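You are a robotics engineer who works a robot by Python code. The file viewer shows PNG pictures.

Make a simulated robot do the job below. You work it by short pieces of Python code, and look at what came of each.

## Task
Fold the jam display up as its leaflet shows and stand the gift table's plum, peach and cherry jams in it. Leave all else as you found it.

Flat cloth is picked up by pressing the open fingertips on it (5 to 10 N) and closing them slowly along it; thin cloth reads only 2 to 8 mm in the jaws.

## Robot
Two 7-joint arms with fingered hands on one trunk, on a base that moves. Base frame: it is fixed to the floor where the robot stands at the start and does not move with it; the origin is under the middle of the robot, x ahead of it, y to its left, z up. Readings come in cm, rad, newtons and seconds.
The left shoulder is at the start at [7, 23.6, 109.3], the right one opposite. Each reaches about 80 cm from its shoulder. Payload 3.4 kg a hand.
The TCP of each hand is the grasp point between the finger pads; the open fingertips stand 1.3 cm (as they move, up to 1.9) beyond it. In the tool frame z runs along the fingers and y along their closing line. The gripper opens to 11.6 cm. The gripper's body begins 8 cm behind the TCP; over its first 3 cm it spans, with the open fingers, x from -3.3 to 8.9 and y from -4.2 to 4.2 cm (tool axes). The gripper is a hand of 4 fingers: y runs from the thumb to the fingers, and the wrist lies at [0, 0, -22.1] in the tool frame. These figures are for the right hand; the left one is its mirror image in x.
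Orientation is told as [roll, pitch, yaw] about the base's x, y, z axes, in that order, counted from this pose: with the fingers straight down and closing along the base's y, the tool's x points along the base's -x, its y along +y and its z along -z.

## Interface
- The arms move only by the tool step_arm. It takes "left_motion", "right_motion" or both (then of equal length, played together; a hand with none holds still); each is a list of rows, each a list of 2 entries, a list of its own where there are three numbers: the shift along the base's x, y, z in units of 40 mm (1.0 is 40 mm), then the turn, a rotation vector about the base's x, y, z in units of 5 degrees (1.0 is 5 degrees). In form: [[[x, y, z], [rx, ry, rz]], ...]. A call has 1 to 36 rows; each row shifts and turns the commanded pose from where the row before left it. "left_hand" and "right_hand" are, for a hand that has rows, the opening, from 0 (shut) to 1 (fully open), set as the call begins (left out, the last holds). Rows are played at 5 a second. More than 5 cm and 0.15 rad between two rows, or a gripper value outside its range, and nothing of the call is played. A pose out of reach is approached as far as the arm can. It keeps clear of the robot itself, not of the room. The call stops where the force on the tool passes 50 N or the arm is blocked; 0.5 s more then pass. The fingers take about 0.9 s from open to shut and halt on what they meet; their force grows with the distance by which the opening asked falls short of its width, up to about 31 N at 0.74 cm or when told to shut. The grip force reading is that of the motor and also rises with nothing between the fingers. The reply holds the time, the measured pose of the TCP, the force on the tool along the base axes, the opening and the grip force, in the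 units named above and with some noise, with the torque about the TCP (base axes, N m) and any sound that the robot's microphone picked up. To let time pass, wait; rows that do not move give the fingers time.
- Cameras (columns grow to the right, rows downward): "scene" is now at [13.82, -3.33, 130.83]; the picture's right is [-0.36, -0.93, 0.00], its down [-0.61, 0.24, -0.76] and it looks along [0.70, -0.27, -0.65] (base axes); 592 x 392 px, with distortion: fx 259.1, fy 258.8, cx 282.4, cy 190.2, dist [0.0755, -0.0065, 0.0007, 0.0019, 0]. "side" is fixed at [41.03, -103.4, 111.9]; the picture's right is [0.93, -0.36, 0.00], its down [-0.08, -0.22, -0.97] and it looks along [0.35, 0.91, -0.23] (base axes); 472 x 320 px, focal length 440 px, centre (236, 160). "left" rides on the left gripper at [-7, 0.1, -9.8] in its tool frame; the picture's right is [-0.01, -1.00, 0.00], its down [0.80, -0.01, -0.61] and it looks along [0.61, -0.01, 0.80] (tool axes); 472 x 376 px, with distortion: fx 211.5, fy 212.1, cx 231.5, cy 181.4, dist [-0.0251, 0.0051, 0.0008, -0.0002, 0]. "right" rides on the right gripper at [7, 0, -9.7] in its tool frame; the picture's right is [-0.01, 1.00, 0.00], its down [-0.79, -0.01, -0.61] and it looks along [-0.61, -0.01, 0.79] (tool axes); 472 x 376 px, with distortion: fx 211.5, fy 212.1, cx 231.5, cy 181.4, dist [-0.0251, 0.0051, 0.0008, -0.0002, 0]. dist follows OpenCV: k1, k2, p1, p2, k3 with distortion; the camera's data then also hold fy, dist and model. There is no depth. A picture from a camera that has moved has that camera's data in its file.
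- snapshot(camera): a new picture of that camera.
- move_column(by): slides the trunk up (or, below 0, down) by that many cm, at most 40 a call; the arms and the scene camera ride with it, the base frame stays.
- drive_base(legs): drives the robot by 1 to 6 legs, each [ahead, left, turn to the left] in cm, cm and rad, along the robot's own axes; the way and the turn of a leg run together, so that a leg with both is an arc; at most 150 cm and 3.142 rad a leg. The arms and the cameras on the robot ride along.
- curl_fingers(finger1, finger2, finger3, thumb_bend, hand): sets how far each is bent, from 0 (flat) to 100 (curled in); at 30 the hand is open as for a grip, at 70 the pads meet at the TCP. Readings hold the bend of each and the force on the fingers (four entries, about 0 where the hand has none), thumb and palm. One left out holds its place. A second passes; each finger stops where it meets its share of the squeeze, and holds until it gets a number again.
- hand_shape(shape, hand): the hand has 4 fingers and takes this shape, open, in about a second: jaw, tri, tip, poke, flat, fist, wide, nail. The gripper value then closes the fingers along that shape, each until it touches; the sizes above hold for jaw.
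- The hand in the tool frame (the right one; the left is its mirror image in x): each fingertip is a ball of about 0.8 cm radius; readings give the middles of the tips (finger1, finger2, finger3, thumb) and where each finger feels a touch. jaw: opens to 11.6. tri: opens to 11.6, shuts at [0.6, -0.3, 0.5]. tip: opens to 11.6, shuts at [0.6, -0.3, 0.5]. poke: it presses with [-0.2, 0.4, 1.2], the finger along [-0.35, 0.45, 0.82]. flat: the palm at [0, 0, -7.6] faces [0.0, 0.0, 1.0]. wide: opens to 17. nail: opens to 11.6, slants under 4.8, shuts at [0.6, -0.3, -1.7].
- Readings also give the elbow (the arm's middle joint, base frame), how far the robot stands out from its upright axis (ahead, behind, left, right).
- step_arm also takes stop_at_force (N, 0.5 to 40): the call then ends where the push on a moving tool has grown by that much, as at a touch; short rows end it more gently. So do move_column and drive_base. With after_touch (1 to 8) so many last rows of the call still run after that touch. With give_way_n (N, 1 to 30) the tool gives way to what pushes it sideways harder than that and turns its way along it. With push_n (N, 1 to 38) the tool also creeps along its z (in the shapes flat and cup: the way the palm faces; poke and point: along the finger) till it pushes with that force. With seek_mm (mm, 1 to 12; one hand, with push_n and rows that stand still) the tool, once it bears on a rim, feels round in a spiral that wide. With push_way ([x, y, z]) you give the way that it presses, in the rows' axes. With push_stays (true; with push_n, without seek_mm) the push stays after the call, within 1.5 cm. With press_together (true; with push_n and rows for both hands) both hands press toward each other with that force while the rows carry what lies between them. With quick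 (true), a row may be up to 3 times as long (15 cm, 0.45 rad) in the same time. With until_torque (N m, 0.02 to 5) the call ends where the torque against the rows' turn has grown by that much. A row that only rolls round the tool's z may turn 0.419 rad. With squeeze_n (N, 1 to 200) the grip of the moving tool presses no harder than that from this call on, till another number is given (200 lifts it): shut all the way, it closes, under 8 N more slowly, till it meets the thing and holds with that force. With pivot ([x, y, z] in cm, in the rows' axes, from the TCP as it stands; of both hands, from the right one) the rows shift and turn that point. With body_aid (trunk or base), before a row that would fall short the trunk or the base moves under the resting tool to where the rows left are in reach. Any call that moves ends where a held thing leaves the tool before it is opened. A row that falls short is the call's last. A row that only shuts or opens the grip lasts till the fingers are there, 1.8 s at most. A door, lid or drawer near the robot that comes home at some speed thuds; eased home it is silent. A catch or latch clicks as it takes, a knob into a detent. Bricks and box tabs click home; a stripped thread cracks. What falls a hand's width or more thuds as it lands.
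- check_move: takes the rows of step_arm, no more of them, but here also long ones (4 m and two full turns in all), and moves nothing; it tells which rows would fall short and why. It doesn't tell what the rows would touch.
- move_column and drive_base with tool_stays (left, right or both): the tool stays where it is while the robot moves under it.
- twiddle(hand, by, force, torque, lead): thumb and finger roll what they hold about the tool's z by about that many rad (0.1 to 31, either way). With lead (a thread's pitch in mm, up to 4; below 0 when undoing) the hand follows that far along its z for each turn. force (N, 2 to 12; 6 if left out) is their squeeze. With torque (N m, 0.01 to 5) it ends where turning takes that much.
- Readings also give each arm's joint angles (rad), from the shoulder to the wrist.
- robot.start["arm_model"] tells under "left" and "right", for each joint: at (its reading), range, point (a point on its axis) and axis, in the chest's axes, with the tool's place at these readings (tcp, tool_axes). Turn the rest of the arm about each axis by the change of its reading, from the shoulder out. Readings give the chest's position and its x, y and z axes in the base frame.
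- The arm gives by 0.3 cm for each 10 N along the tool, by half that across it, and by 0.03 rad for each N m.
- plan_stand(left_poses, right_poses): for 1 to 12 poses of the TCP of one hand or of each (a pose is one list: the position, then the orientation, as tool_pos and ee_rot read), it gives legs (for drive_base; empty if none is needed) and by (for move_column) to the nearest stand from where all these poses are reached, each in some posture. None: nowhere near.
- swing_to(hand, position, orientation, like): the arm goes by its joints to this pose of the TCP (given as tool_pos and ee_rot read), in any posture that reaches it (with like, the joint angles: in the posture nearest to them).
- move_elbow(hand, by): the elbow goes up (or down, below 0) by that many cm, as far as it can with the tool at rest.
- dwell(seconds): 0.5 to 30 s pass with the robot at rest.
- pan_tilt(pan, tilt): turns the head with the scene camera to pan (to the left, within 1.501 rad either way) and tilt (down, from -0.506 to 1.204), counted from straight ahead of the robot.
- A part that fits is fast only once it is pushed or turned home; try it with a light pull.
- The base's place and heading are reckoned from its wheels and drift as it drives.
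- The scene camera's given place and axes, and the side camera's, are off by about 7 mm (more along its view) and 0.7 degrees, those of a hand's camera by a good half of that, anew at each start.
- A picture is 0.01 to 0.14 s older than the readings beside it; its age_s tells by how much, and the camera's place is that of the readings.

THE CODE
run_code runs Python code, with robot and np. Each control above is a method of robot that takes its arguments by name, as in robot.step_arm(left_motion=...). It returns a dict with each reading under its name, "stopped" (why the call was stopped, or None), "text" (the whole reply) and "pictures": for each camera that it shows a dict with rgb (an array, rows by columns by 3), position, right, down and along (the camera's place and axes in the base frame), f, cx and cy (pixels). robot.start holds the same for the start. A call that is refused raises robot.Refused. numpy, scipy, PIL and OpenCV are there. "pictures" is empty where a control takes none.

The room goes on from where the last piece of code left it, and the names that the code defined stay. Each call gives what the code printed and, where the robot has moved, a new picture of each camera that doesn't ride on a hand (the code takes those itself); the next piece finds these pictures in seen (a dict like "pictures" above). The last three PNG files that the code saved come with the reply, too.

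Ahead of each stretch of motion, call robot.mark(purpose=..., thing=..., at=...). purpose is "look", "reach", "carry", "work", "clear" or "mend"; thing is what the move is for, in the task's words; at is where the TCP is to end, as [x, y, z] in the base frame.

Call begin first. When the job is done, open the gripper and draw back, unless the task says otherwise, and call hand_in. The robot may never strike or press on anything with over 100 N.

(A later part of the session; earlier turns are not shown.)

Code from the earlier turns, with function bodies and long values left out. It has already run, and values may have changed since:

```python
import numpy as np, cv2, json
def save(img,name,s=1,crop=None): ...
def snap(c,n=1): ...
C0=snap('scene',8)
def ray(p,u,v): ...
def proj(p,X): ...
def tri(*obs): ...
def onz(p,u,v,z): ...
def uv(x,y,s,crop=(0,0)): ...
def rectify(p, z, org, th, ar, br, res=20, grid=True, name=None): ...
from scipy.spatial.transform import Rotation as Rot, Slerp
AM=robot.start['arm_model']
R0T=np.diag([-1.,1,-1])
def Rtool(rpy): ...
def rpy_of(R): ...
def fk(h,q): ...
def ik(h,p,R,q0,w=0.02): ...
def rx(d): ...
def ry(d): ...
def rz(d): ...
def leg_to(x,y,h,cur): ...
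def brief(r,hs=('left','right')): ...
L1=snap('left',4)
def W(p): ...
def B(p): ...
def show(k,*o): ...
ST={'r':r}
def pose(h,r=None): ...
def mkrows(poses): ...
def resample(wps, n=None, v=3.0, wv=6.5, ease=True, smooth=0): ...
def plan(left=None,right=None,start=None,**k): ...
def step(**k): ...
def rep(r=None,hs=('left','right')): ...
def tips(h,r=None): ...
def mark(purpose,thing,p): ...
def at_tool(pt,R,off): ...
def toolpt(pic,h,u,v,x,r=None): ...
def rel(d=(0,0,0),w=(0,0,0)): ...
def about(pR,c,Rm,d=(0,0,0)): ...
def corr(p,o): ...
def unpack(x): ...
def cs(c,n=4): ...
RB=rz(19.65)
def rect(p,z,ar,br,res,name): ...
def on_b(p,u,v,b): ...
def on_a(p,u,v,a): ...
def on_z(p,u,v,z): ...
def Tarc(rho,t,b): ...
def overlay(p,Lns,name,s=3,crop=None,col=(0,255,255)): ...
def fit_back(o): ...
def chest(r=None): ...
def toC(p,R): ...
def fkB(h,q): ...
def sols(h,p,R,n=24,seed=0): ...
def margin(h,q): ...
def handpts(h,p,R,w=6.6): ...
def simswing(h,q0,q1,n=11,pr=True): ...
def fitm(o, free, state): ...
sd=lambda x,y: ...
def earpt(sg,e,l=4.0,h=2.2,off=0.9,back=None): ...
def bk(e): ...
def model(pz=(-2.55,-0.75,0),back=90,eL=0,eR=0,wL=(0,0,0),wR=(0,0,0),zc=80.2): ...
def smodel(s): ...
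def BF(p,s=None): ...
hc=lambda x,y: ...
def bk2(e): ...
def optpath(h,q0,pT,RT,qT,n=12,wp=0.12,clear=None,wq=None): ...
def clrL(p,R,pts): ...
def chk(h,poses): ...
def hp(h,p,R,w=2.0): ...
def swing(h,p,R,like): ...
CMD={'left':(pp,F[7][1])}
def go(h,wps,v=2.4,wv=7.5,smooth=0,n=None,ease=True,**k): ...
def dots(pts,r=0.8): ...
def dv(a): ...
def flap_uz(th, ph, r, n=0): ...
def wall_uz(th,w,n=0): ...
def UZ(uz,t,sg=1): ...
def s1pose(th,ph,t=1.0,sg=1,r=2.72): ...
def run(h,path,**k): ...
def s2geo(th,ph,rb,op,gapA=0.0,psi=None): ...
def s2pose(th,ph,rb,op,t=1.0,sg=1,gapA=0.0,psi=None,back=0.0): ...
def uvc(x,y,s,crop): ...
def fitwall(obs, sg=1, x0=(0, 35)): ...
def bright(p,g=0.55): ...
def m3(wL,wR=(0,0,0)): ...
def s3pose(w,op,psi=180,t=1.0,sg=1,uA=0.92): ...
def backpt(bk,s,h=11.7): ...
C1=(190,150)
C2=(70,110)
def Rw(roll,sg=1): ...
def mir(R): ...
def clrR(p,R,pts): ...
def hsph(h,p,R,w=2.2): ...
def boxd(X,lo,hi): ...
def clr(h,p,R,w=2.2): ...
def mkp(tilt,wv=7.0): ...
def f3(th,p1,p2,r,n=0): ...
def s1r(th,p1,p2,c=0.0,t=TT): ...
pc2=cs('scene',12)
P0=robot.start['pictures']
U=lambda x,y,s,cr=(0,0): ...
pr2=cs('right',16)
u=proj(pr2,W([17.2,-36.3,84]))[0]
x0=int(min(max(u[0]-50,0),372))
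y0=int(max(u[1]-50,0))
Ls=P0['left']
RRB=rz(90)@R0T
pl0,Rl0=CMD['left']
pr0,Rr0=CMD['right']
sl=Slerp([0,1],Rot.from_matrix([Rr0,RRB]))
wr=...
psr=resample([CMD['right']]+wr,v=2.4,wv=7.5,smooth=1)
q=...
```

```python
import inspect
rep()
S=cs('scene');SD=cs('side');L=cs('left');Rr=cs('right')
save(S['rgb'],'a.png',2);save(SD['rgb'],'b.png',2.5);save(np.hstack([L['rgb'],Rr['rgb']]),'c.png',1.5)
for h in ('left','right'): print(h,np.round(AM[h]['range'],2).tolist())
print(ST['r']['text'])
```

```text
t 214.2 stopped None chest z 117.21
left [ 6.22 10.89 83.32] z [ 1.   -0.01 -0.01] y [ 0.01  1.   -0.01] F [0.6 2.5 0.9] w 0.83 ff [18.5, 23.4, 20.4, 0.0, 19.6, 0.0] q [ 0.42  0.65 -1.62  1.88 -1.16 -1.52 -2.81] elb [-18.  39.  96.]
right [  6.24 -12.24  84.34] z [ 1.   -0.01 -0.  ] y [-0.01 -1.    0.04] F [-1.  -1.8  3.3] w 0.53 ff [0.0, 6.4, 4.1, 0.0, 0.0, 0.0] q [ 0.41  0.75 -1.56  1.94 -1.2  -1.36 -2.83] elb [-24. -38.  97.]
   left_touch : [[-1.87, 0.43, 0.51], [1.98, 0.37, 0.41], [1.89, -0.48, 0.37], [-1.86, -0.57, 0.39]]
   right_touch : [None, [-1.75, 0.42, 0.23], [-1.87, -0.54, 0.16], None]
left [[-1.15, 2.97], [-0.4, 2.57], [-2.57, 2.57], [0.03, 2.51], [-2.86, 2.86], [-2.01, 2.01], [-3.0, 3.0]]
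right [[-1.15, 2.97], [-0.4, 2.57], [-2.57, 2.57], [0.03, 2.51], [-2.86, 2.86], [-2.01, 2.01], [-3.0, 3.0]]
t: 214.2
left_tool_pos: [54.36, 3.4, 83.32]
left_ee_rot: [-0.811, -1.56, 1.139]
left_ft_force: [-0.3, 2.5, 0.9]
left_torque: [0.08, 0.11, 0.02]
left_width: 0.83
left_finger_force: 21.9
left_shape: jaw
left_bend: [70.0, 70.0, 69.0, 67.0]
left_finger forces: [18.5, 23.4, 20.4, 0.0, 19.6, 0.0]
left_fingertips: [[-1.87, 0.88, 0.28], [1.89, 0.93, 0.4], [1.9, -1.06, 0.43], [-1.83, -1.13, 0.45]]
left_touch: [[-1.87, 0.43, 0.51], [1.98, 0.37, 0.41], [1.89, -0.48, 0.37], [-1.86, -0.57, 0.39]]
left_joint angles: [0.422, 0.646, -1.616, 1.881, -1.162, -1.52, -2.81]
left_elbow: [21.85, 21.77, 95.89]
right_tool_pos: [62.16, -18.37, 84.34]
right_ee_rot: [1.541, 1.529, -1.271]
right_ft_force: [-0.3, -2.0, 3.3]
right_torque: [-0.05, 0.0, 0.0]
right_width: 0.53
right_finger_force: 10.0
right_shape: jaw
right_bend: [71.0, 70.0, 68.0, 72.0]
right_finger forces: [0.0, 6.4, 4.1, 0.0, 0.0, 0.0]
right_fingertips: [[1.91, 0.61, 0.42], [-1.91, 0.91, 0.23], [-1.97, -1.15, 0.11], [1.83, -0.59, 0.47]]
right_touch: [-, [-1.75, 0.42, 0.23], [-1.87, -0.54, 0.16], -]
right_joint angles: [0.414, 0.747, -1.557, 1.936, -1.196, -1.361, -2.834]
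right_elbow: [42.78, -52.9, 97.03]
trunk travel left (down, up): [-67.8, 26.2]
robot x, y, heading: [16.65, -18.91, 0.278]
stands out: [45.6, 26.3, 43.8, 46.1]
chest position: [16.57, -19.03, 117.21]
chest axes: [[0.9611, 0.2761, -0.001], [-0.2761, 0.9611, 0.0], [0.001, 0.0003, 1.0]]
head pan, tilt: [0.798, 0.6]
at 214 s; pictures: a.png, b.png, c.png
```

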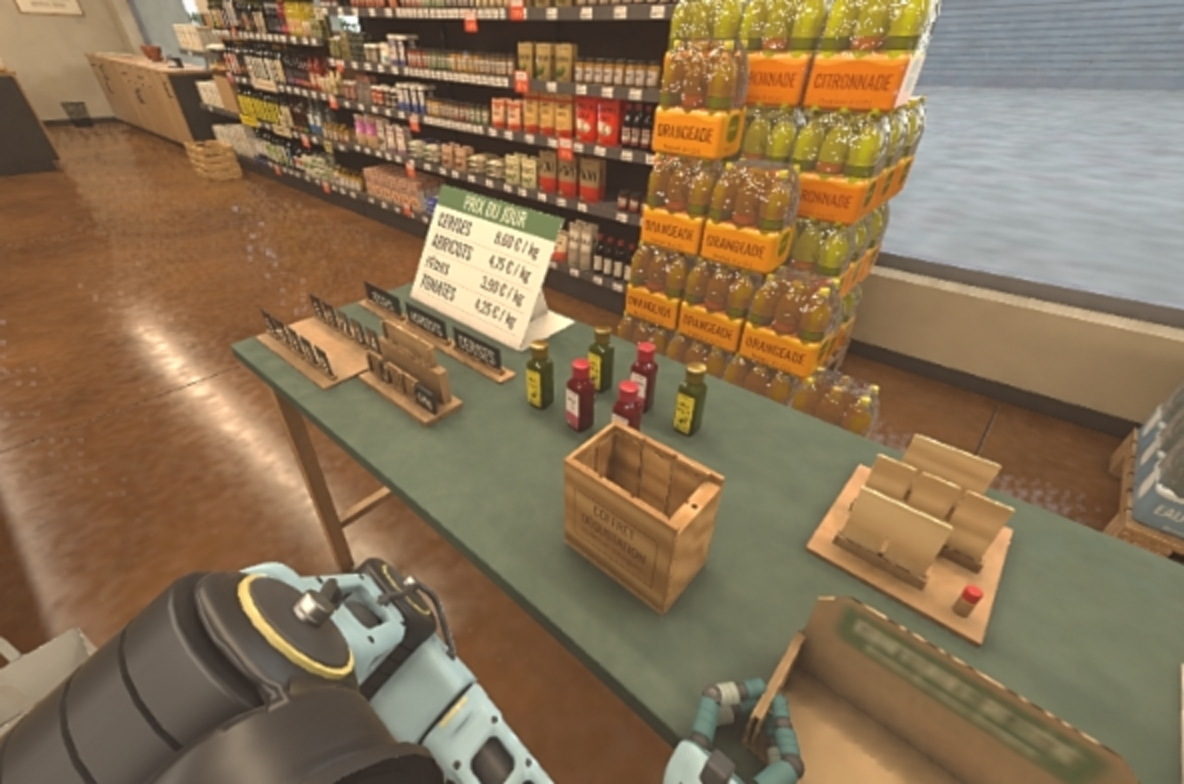

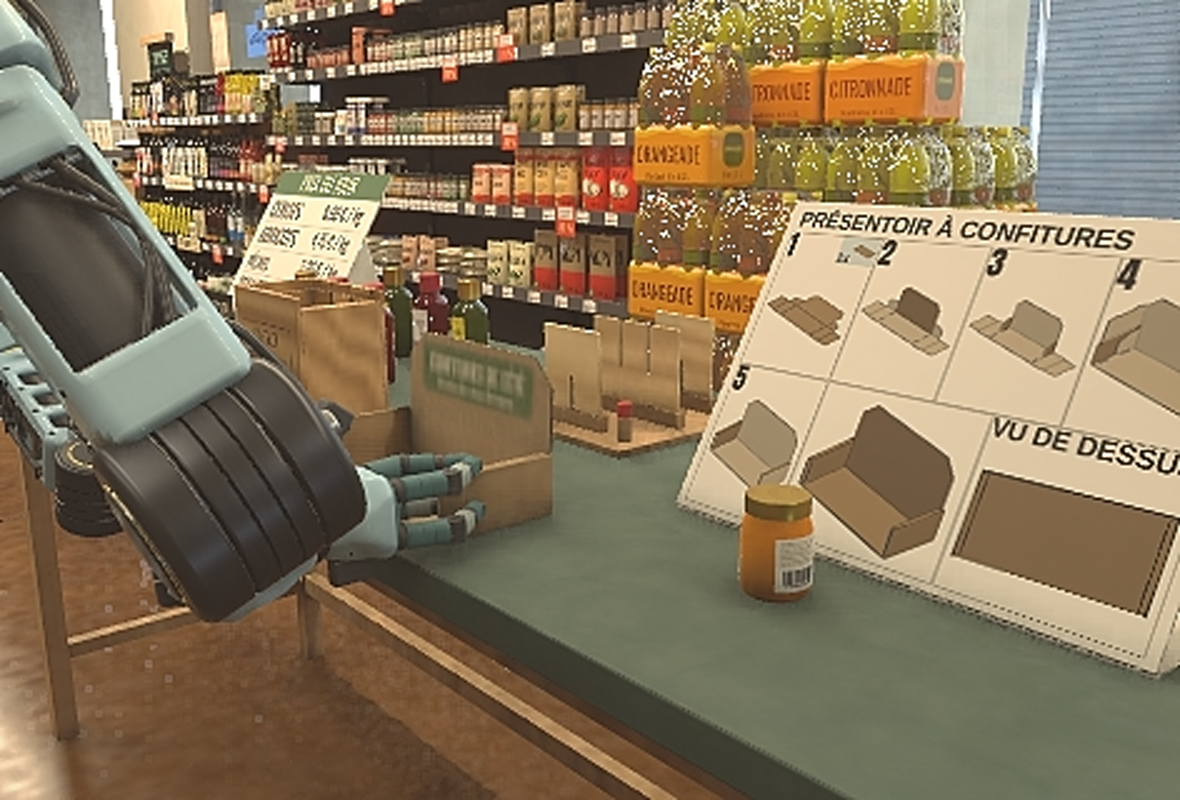

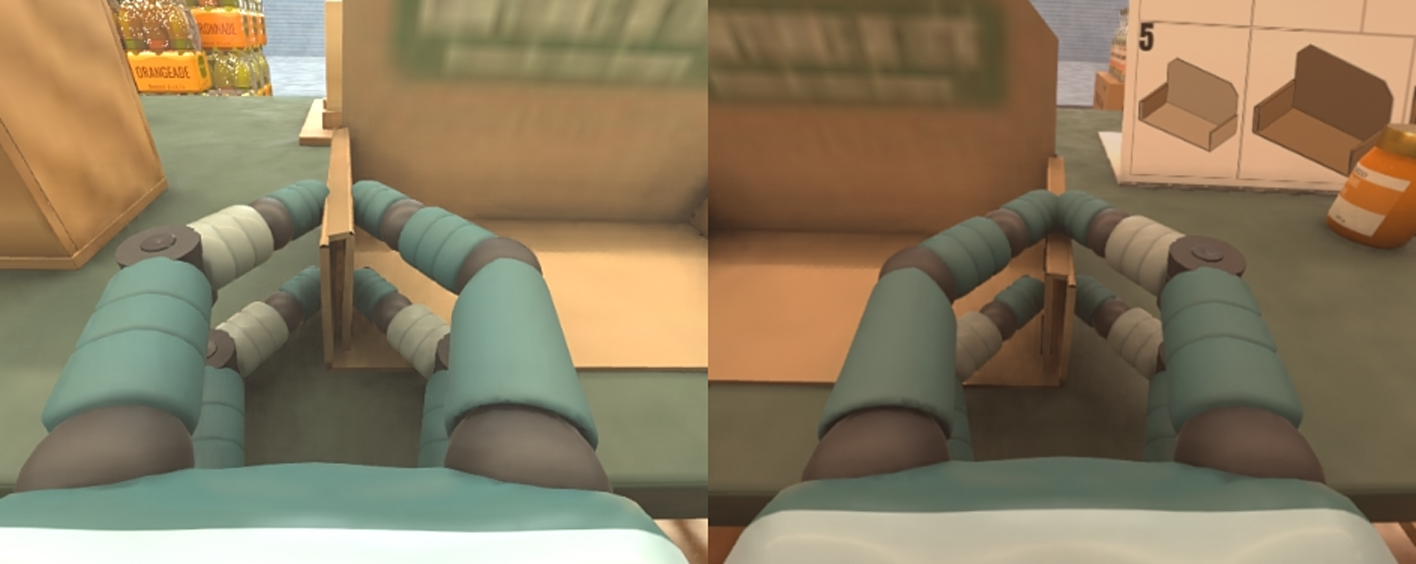

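```python
p0=robot.start['pictures']
print(p0.keys())
save(p0['scene']['rgb'],'a.png',2.5);save(p0['side']['rgb'],'b.png',2.5)
save(cs('right',8)['rgb'],'c.png',8,(400,70,472,180))
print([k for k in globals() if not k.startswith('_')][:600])
```

```text
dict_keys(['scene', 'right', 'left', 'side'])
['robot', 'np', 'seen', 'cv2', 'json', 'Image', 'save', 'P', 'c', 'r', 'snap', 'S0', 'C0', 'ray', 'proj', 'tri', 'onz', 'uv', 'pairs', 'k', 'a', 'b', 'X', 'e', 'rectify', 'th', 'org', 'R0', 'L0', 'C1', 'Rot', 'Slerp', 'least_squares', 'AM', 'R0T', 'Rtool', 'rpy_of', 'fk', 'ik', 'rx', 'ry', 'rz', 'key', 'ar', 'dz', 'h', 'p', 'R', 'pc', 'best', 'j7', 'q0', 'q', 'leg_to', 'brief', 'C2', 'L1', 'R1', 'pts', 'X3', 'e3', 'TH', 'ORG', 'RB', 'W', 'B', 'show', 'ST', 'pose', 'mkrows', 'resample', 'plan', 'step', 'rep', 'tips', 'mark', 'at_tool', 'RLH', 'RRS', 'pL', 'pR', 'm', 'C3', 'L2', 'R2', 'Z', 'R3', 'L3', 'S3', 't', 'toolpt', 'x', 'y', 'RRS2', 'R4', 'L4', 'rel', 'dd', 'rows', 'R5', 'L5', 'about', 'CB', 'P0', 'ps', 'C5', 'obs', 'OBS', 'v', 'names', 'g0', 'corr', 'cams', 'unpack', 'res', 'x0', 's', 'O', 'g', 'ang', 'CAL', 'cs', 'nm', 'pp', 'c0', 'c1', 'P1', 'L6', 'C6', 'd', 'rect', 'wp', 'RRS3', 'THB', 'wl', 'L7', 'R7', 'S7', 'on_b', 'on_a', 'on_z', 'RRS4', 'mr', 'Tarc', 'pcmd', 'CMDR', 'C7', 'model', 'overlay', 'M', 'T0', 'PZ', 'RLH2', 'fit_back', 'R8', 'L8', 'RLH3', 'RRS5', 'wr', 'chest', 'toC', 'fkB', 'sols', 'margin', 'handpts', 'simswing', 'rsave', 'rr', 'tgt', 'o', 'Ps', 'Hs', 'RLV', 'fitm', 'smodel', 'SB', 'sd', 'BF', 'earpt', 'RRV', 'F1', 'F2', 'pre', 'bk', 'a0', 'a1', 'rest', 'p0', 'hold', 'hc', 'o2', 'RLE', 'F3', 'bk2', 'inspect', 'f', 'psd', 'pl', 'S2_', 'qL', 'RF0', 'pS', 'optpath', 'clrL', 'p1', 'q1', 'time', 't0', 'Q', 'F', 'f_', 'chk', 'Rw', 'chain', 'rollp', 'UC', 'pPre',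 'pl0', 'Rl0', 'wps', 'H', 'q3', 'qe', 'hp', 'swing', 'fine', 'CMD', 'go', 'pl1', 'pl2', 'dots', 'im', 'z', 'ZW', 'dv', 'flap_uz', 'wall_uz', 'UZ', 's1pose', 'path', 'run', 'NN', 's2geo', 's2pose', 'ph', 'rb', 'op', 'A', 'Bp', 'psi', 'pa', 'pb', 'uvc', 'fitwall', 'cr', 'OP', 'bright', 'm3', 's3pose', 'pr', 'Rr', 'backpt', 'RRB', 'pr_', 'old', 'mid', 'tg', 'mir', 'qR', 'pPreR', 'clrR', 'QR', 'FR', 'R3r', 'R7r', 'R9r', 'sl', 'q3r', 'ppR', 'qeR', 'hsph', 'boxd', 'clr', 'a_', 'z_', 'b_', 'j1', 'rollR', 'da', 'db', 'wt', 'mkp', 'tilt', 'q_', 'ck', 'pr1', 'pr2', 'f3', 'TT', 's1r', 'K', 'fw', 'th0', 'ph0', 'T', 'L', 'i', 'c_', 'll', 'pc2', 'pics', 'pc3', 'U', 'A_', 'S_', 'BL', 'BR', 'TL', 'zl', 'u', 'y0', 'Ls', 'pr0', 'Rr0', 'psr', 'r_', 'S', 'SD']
at 214 s; pictures: a.png, b.png, c.png
```

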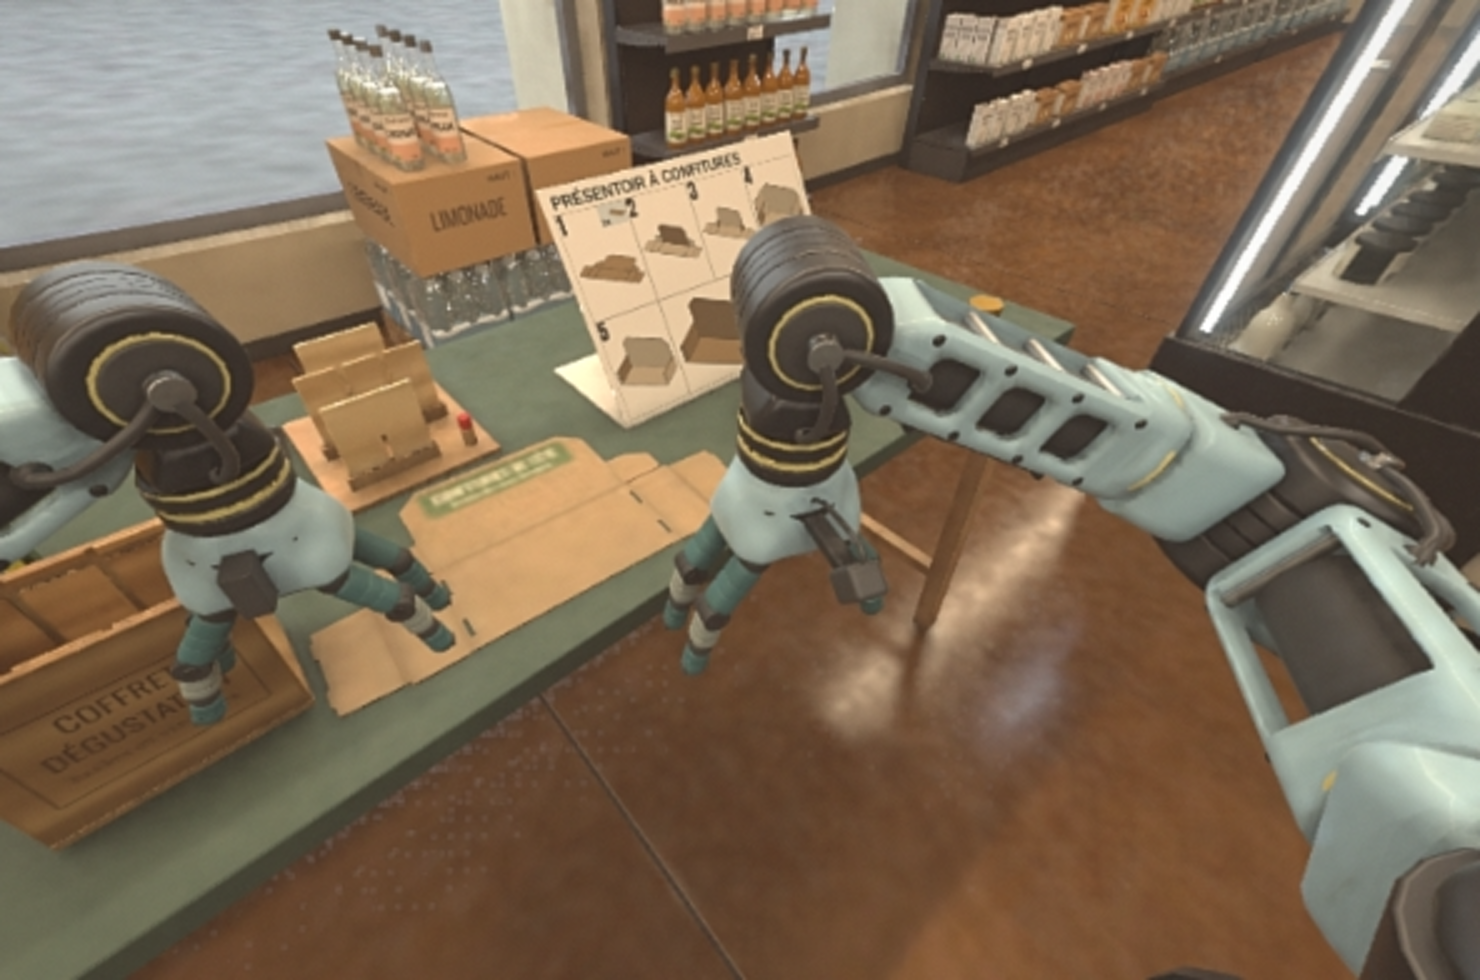

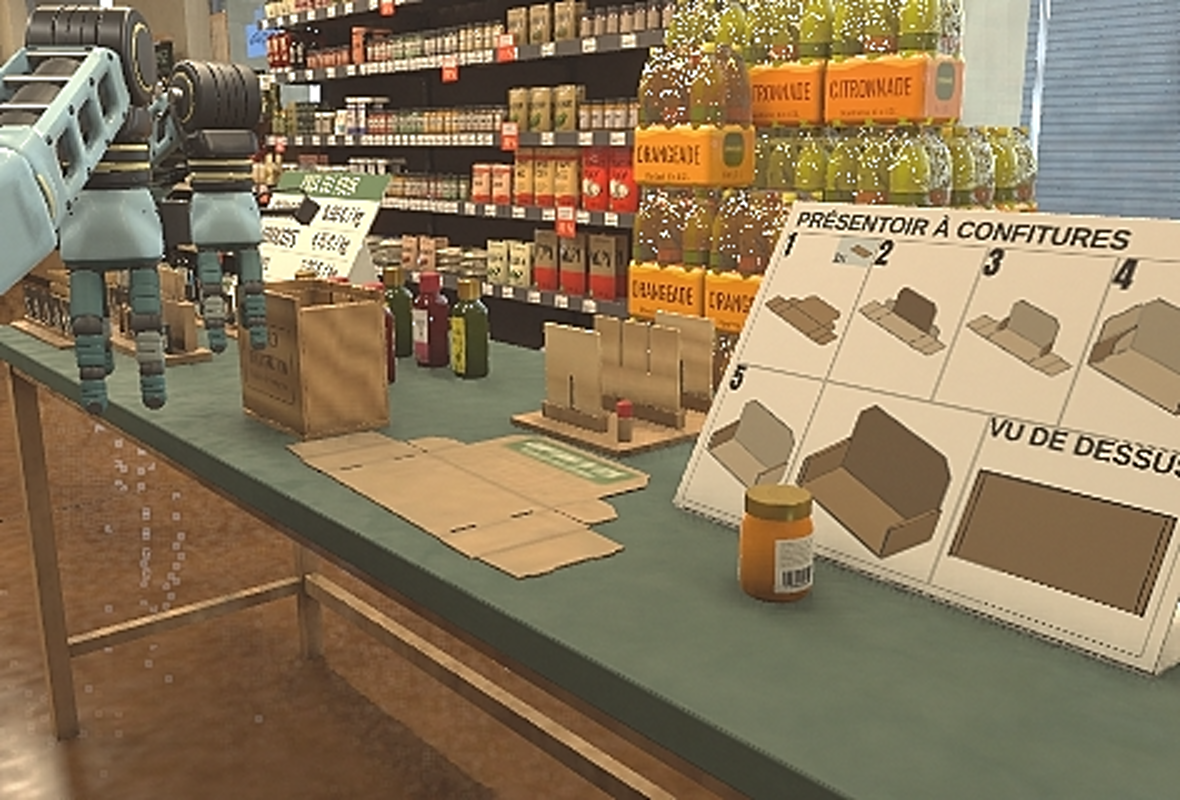

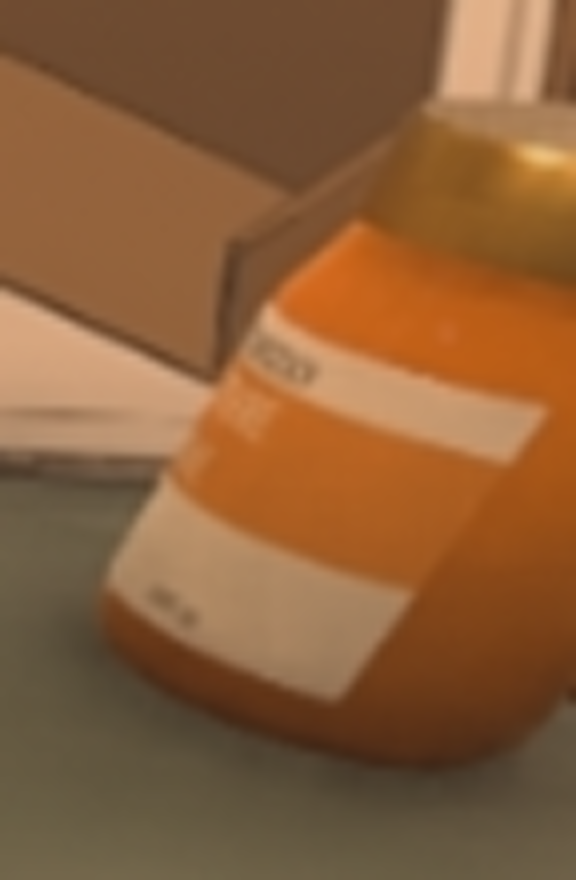

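```python
for n_ in ['L0','L1','L2','L3','R0','R1','R2','C0','C1','C2','C3','C5','C6','C7']:
    v_=globals()[n_]
    if isinstance(v_,dict) and 'rgb' in v_: print(n_,B(v_['position']).round(0),(RB.T@np.array(v_['along'])).round(2))
    else: print(n_,type(v_))
save(np.hstack([p0['left']['rgb'],L1['rgb']]),'a.png',1.7)
save(C1['rgb'],'b.png',2.5)
save(C2['rgb'],'c.png',2.5)
```

```text
L0 [  8.  19. 104.] [-0.58  0.2  -0.79]
L1 [ 17.  10. 112.] [-0.61  0.03 -0.79]
L2 [ 7.  3. 96.] [ 0.3  -0.02 -0.95]
L3 [ 7.  3. 94.] [ 0.3  -0.03 -0.95]
R0 <class 'numpy.ndarray'>
R1 [ -8. -17. 113.] [ 0.6  -0.04 -0.8 ]
R2 [ 17. -14.  95.] [ 0.8   0.2  -0.57]
C0 [-34.  18. 131.] [ 0.57 -0.5  -0.65]
C1 <class 'tuple'>
C2 <class 'tuple'>
C3 [-24.   1. 137.] [ 0.6  -0.09 -0.8 ]
C5 [-24.   1. 137.] [ 0.6  -0.09 -0.8 ]
C6 [-25.   1. 138.] [ 0.6  -0.09 -0.8 ]
C7 [-25.   1. 138.] [ 0.6  -0.09 -0.79]
Traceback (most recent call last):
  File "code120", line 7, in <module>
    save(C1['rgb'],'b.png',2.5)
         ~~^^^^^^^
TypeError: tuple indices must be integers or slices, not str
at 214 s; pictures: a.png
```

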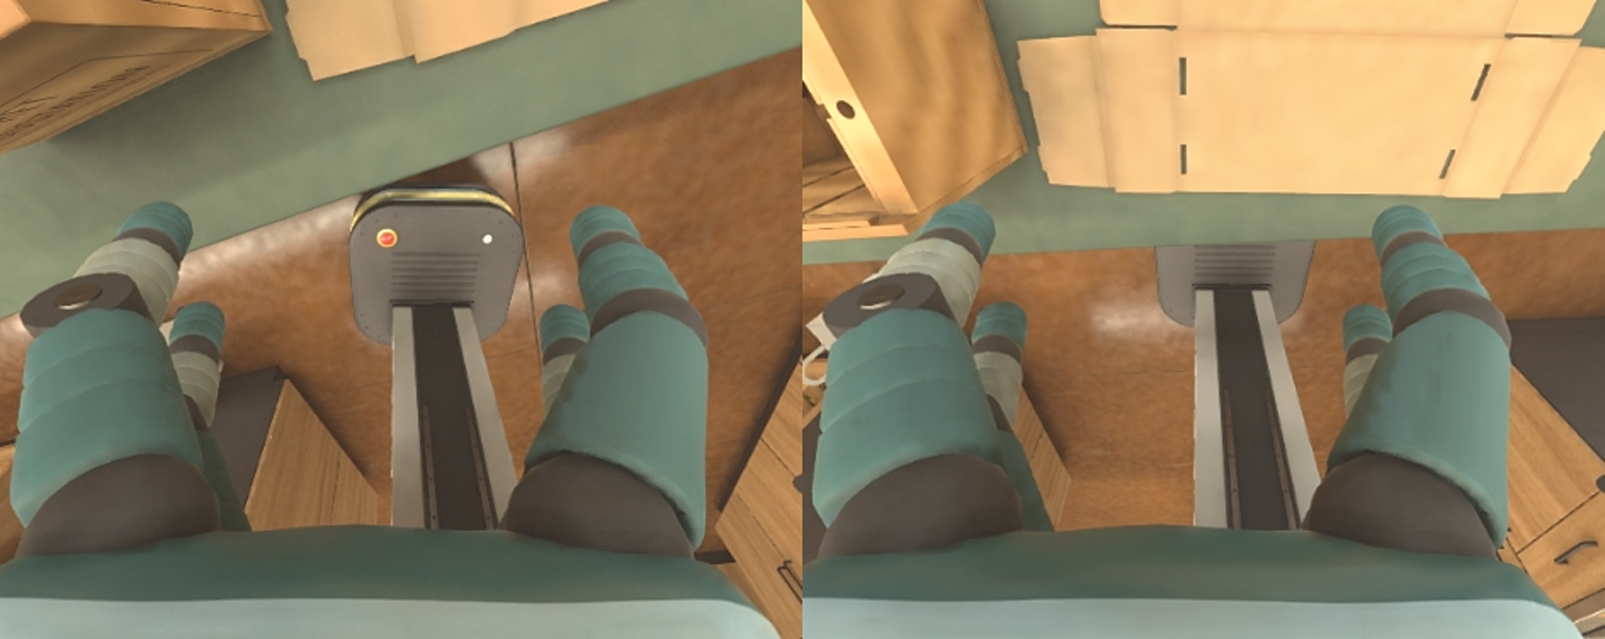

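```python
S=cs('scene',12)
save(S['rgb'],'a.png',6,(230,140,420,320))
print(B(S['position']),B(SD['position']))
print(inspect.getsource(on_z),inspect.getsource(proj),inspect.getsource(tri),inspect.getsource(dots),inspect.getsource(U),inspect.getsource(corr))
for u,v in [(565,459),(615,421),(723,477),(672,532)]:
    print(B(on_z(S,u/2,v/2,95.1)).round(1) , on_z(S,u/2,v/2,95.1).round(1))
print([type(x) for x in C1],[type(x) for x in C2])
```

```text
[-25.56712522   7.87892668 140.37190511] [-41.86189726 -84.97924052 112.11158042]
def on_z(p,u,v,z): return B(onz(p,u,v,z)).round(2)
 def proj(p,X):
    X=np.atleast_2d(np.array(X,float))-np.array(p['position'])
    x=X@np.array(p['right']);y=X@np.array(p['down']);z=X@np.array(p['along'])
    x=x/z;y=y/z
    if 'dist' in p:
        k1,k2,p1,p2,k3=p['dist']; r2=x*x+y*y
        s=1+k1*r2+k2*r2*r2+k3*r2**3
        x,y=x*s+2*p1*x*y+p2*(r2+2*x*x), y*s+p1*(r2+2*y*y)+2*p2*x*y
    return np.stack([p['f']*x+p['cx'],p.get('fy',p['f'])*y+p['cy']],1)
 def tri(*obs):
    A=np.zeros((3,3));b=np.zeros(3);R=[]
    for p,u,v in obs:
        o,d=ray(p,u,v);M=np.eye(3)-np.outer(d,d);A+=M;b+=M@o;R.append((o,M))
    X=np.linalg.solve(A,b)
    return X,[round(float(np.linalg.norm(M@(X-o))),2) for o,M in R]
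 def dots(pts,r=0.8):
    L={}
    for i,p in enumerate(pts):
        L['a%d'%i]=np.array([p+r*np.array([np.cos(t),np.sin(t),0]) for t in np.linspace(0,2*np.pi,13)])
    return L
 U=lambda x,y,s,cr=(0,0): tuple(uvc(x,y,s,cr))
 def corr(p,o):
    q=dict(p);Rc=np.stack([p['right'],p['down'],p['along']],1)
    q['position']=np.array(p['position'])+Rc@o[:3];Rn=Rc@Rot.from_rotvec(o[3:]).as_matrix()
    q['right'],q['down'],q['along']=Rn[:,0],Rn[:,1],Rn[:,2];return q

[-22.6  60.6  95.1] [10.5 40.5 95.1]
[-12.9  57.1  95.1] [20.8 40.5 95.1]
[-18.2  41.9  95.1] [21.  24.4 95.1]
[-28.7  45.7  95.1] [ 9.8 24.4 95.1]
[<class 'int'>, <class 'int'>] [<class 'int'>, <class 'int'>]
at 214 s; pictures: a.png
```

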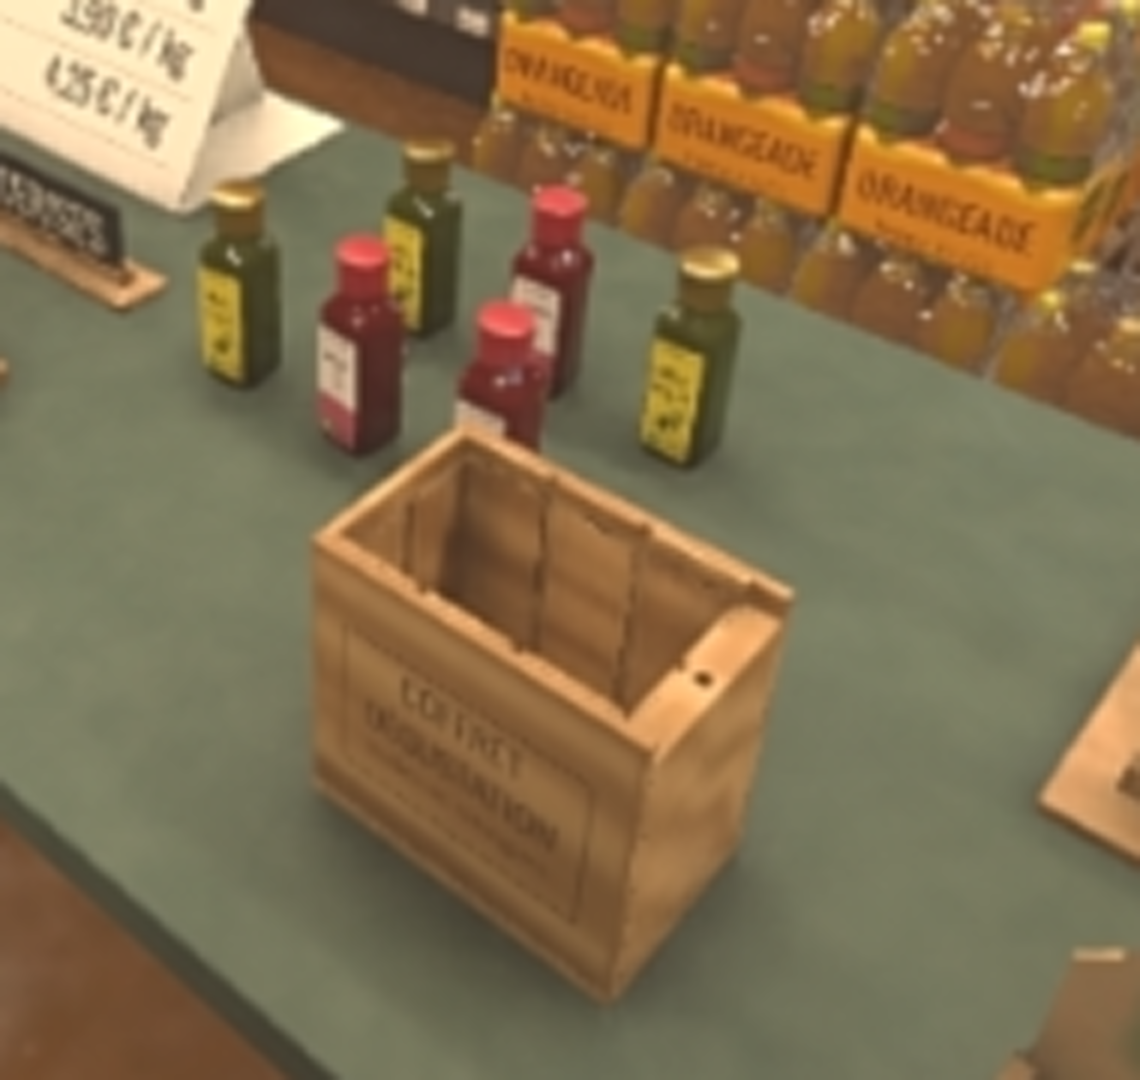

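```python
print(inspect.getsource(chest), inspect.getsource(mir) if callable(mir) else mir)
print(RRB.round(2),R0T.round(2))
c,A=chest()
def solsC(h,pc,Rc,n=16,seed=0):
    rg=np.array(AM[h]['range']);rs=np.random.RandomState(seed);out=[]
    for i in range(n):
        q,e=ik(h,pc,Rc,rg[:,0]+(rg[:,1]-rg[:,0])*(0.1+0.8*rs.rand(7)))
        if e<0.05: out.append(q)
    return sorted(out,key=lambda q:(q[5]>0,q[0]))
for dz in (8,14,20):
  for z in (86.5,96):
    print('dz',dz,'z',z)
    for q in solsC('right',np.array([44,-16,z-117.2-dz]),RRB,n=10):
        if q[5]<0: print('   ',q.round(2),round(margin('right',q),2),fk('right',q)[2][3].round(0))
```

```text
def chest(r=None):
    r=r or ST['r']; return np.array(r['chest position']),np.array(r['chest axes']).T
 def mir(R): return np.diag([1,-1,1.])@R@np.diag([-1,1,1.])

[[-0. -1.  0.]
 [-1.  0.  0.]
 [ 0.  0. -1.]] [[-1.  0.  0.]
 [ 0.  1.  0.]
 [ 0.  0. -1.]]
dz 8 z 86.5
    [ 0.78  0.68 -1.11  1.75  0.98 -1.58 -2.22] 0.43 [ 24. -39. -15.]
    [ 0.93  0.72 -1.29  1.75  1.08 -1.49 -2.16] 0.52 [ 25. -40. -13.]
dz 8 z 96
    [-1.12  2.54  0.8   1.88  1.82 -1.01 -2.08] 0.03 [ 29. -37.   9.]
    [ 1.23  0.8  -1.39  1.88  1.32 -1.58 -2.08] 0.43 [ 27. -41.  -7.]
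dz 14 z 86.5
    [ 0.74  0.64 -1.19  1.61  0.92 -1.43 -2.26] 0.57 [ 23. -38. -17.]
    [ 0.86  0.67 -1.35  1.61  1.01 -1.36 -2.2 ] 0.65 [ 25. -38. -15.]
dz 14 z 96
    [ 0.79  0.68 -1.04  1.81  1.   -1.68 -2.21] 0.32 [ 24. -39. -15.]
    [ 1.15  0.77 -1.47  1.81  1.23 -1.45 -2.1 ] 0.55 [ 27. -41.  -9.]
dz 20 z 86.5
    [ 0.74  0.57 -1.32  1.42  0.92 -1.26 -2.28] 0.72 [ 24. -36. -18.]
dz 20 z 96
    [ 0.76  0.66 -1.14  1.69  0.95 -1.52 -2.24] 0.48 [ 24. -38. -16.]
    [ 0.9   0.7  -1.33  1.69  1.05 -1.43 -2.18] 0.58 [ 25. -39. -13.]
at 214 s; pictures: none, as the robot has not moved
```

```python
mark('clear','jam display',(6.2,-12.2,98.3))
r=step(left_motion=[[[0,0,0],[0,0,0]]],right_motion=[[[0,0,0],[0,0,0]]],left_hand=0.27,right_hand=0.27)
rep()
L=cs('left');Rr=cs('right')
save(np.hstack([L['rgb'],Rr['rgb']]),'c.png',1.7)
```

```text
t 216.1 stopped None chest z 117.21
left [ 6.21 10.99 83.36] z [ 1.   -0.01 -0.  ] y [ 0.01  1.   -0.01] F [ 0.3 -0.  -0.2] w 3.29 ff [0.1, 0.1, 0.0, 0.1, 0.0, 0.0] q [ 0.42  0.65 -1.62  1.88 -1.17 -1.52 -2.8 ] elb [-18.  39.  96.]
right [  6.26 -12.31  84.28] z [ 1.   -0.01 -0.  ] y [-0.01 -1.    0.04] F [-0.7  0.6 -0.5] w 3.27 ff [0.1, 0.1, 0.0, 0.1, 0.0, 0.0] q [ 0.41  0.75 -1.56  1.94 -1.2  -1.36 -2.83] elb [-24. -39.  97.]
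   left_mean force : [-0.02, 0.18, 0.03]
   right_mean force : [0.0, -0.51, 0.77]
   left joints allow a turn about the tool's z of : [0.175, -5.76]
   right joints allow a turn about the tool's z of : [5.934, -0.175]
at 216 s; pictures: scene, side, c.png
```

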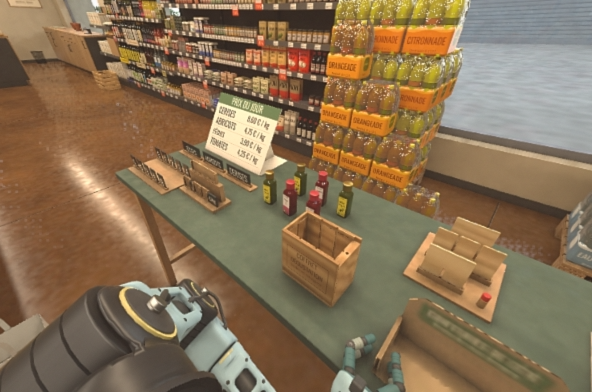

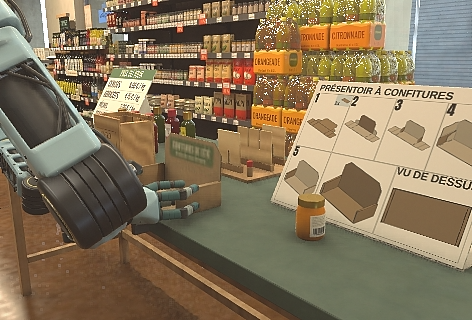

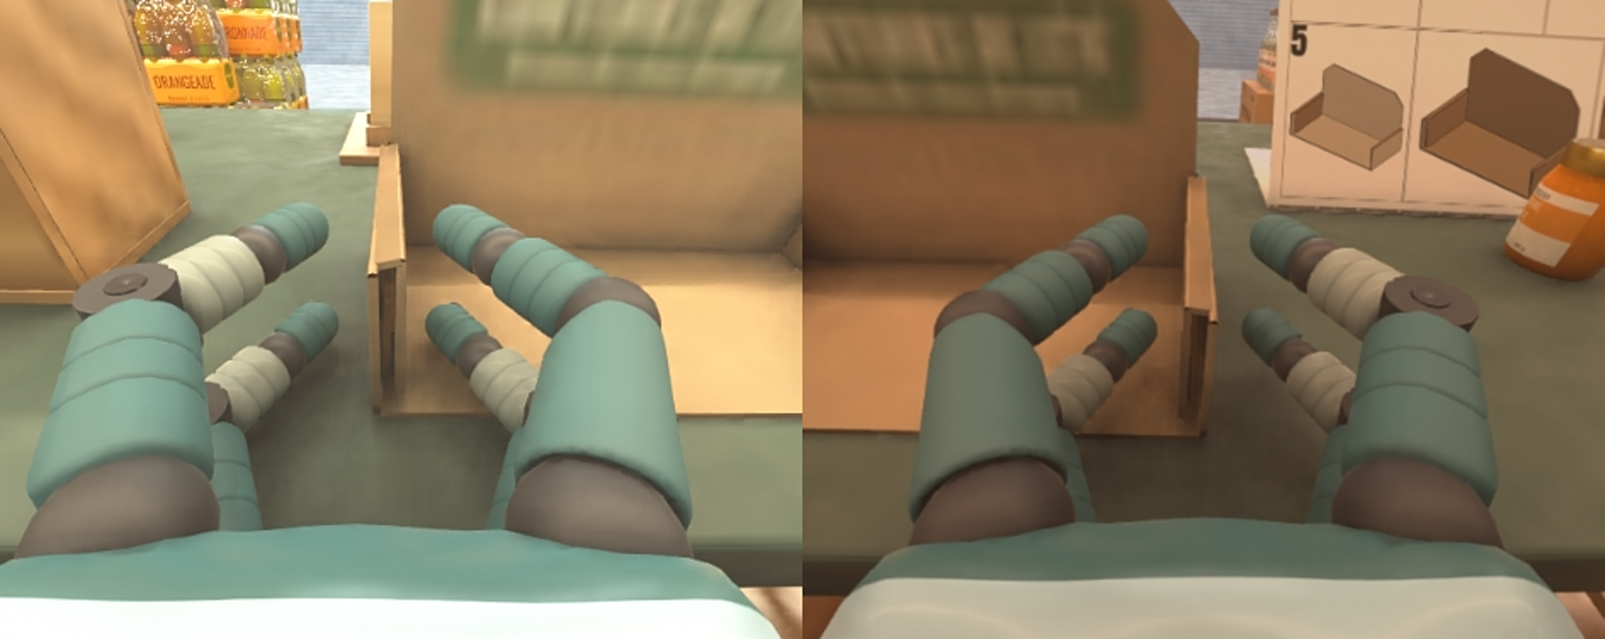

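```python
mark('clear','jam display',(6.2,-12.3,98.3))
r=robot.move_column(by=14);ST['r']=r;rep()
S=cs('scene',8);SD=cs('side',8);L=cs('left');Rr=cs('right')
save(S['rgb'],'a.png',2.5);save(SD['rgb'],'b.png',5,(90,120,300,270));save(np.hstack([L['rgb'],Rr['rgb']]),'c.png',1.7)
Sa,SDa,La,Ra=S,SD,L,Rr
```

```text
t 218.2 stopped None chest z 131.15
left [ 6.29 11.08 97.31] z [ 1.   -0.01 -0.  ] y [ 0.01  1.   -0.01] F [-0.1 -0.3  1.1] w 3.29 ff [0.1, 0.0, 0.1, 0.1, 0.1, 0.1] q [ 0.43  0.65 -1.63  1.88 -1.16 -1.53 -2.8 ] elb [-18.  39. 110.]
right [  6.15 -12.17  98.2 ] z [ 1.   -0.01 -0.  ] y [-0.01 -1.    0.04] F [-0.4  0.1 -0.4] w 3.27 ff [0.1, 0.1, 0.0, 0.0, 0.0, 0.0] q [ 0.43  0.75 -1.57  1.94 -1.19 -1.37 -2.83] elb [-23. -39. 111.]
at 218 s; pictures: scene, side, a.png, b.png, c.png
```

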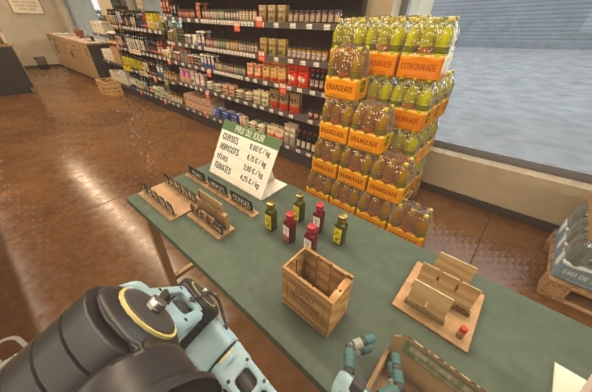

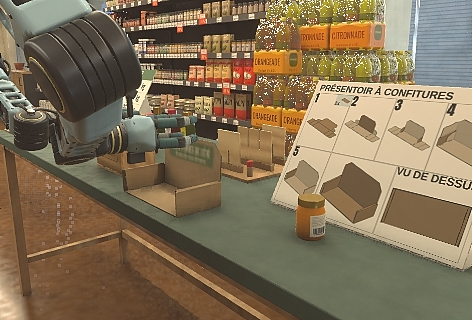

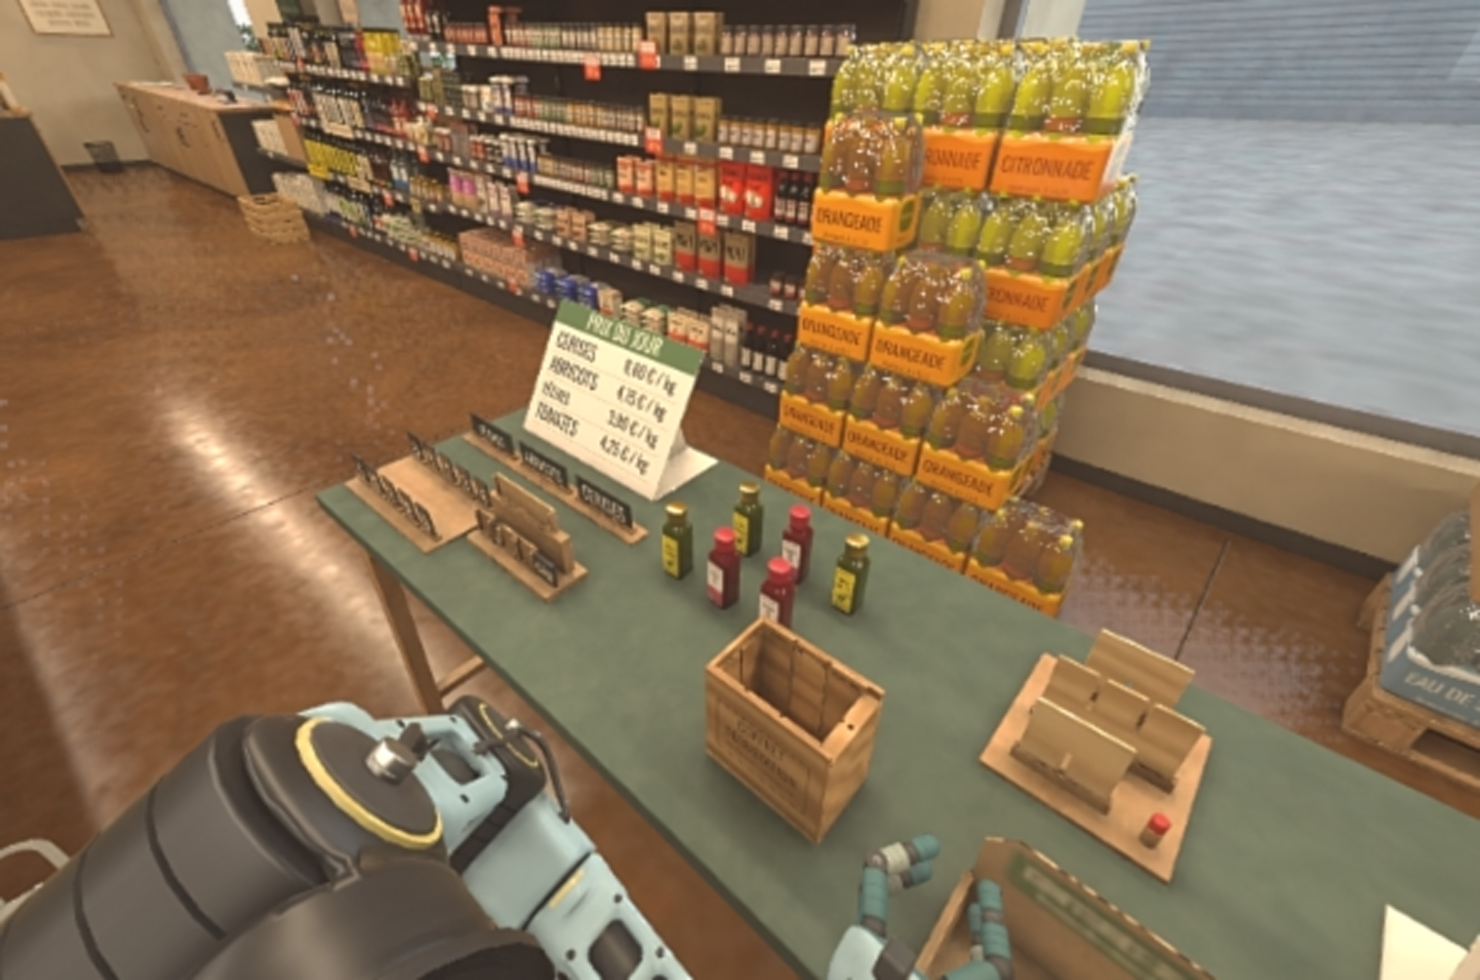

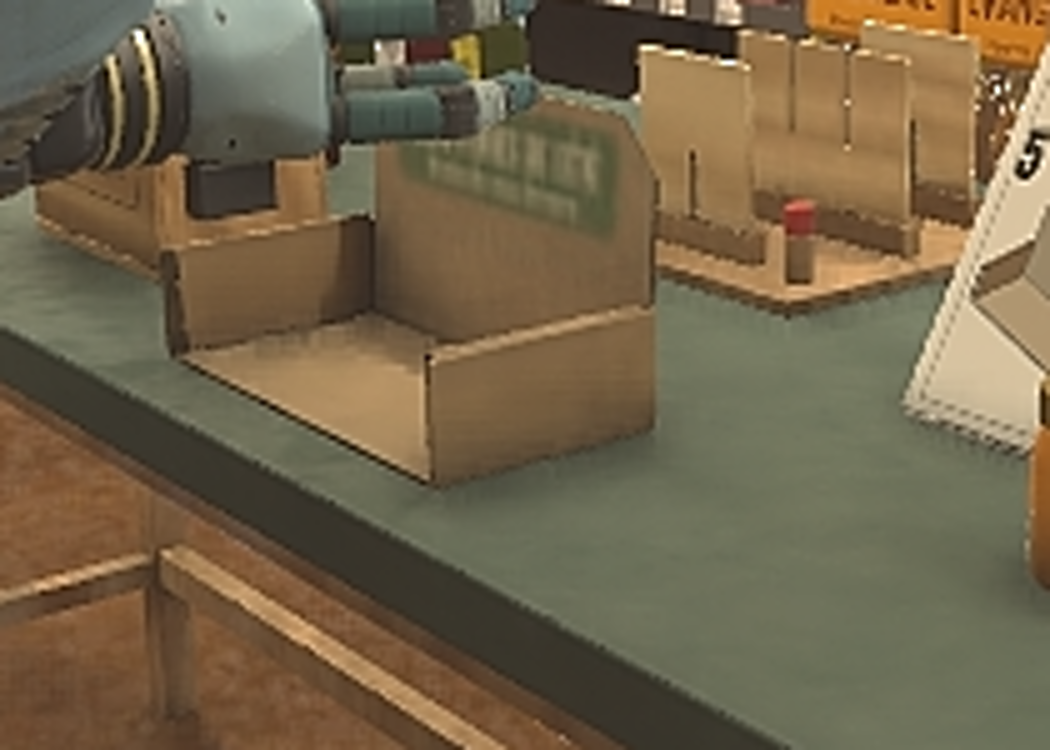

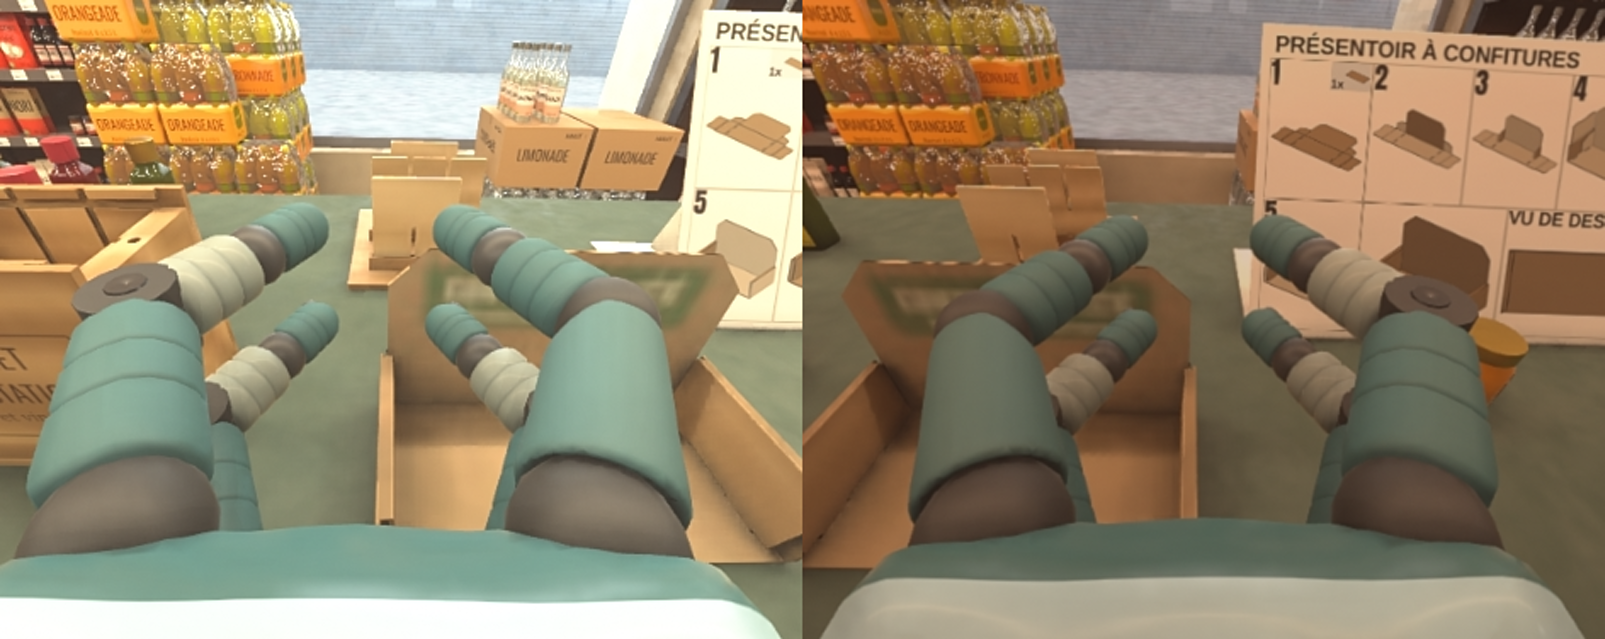

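```python
mark('look','jams',(6.2,-12.2,98.2))
r=robot.pan_tilt(pan=-0.35,tilt=0.8);ST['r']=r
S=cs('scene',8);Sb=S
save(S['rgb'],'a.png',2.7)
print(B(S['position']))
```

```text
[-24.63749674  -0.96188861 152.58729954]
at 220 s; pictures: scene, side, a.png
```

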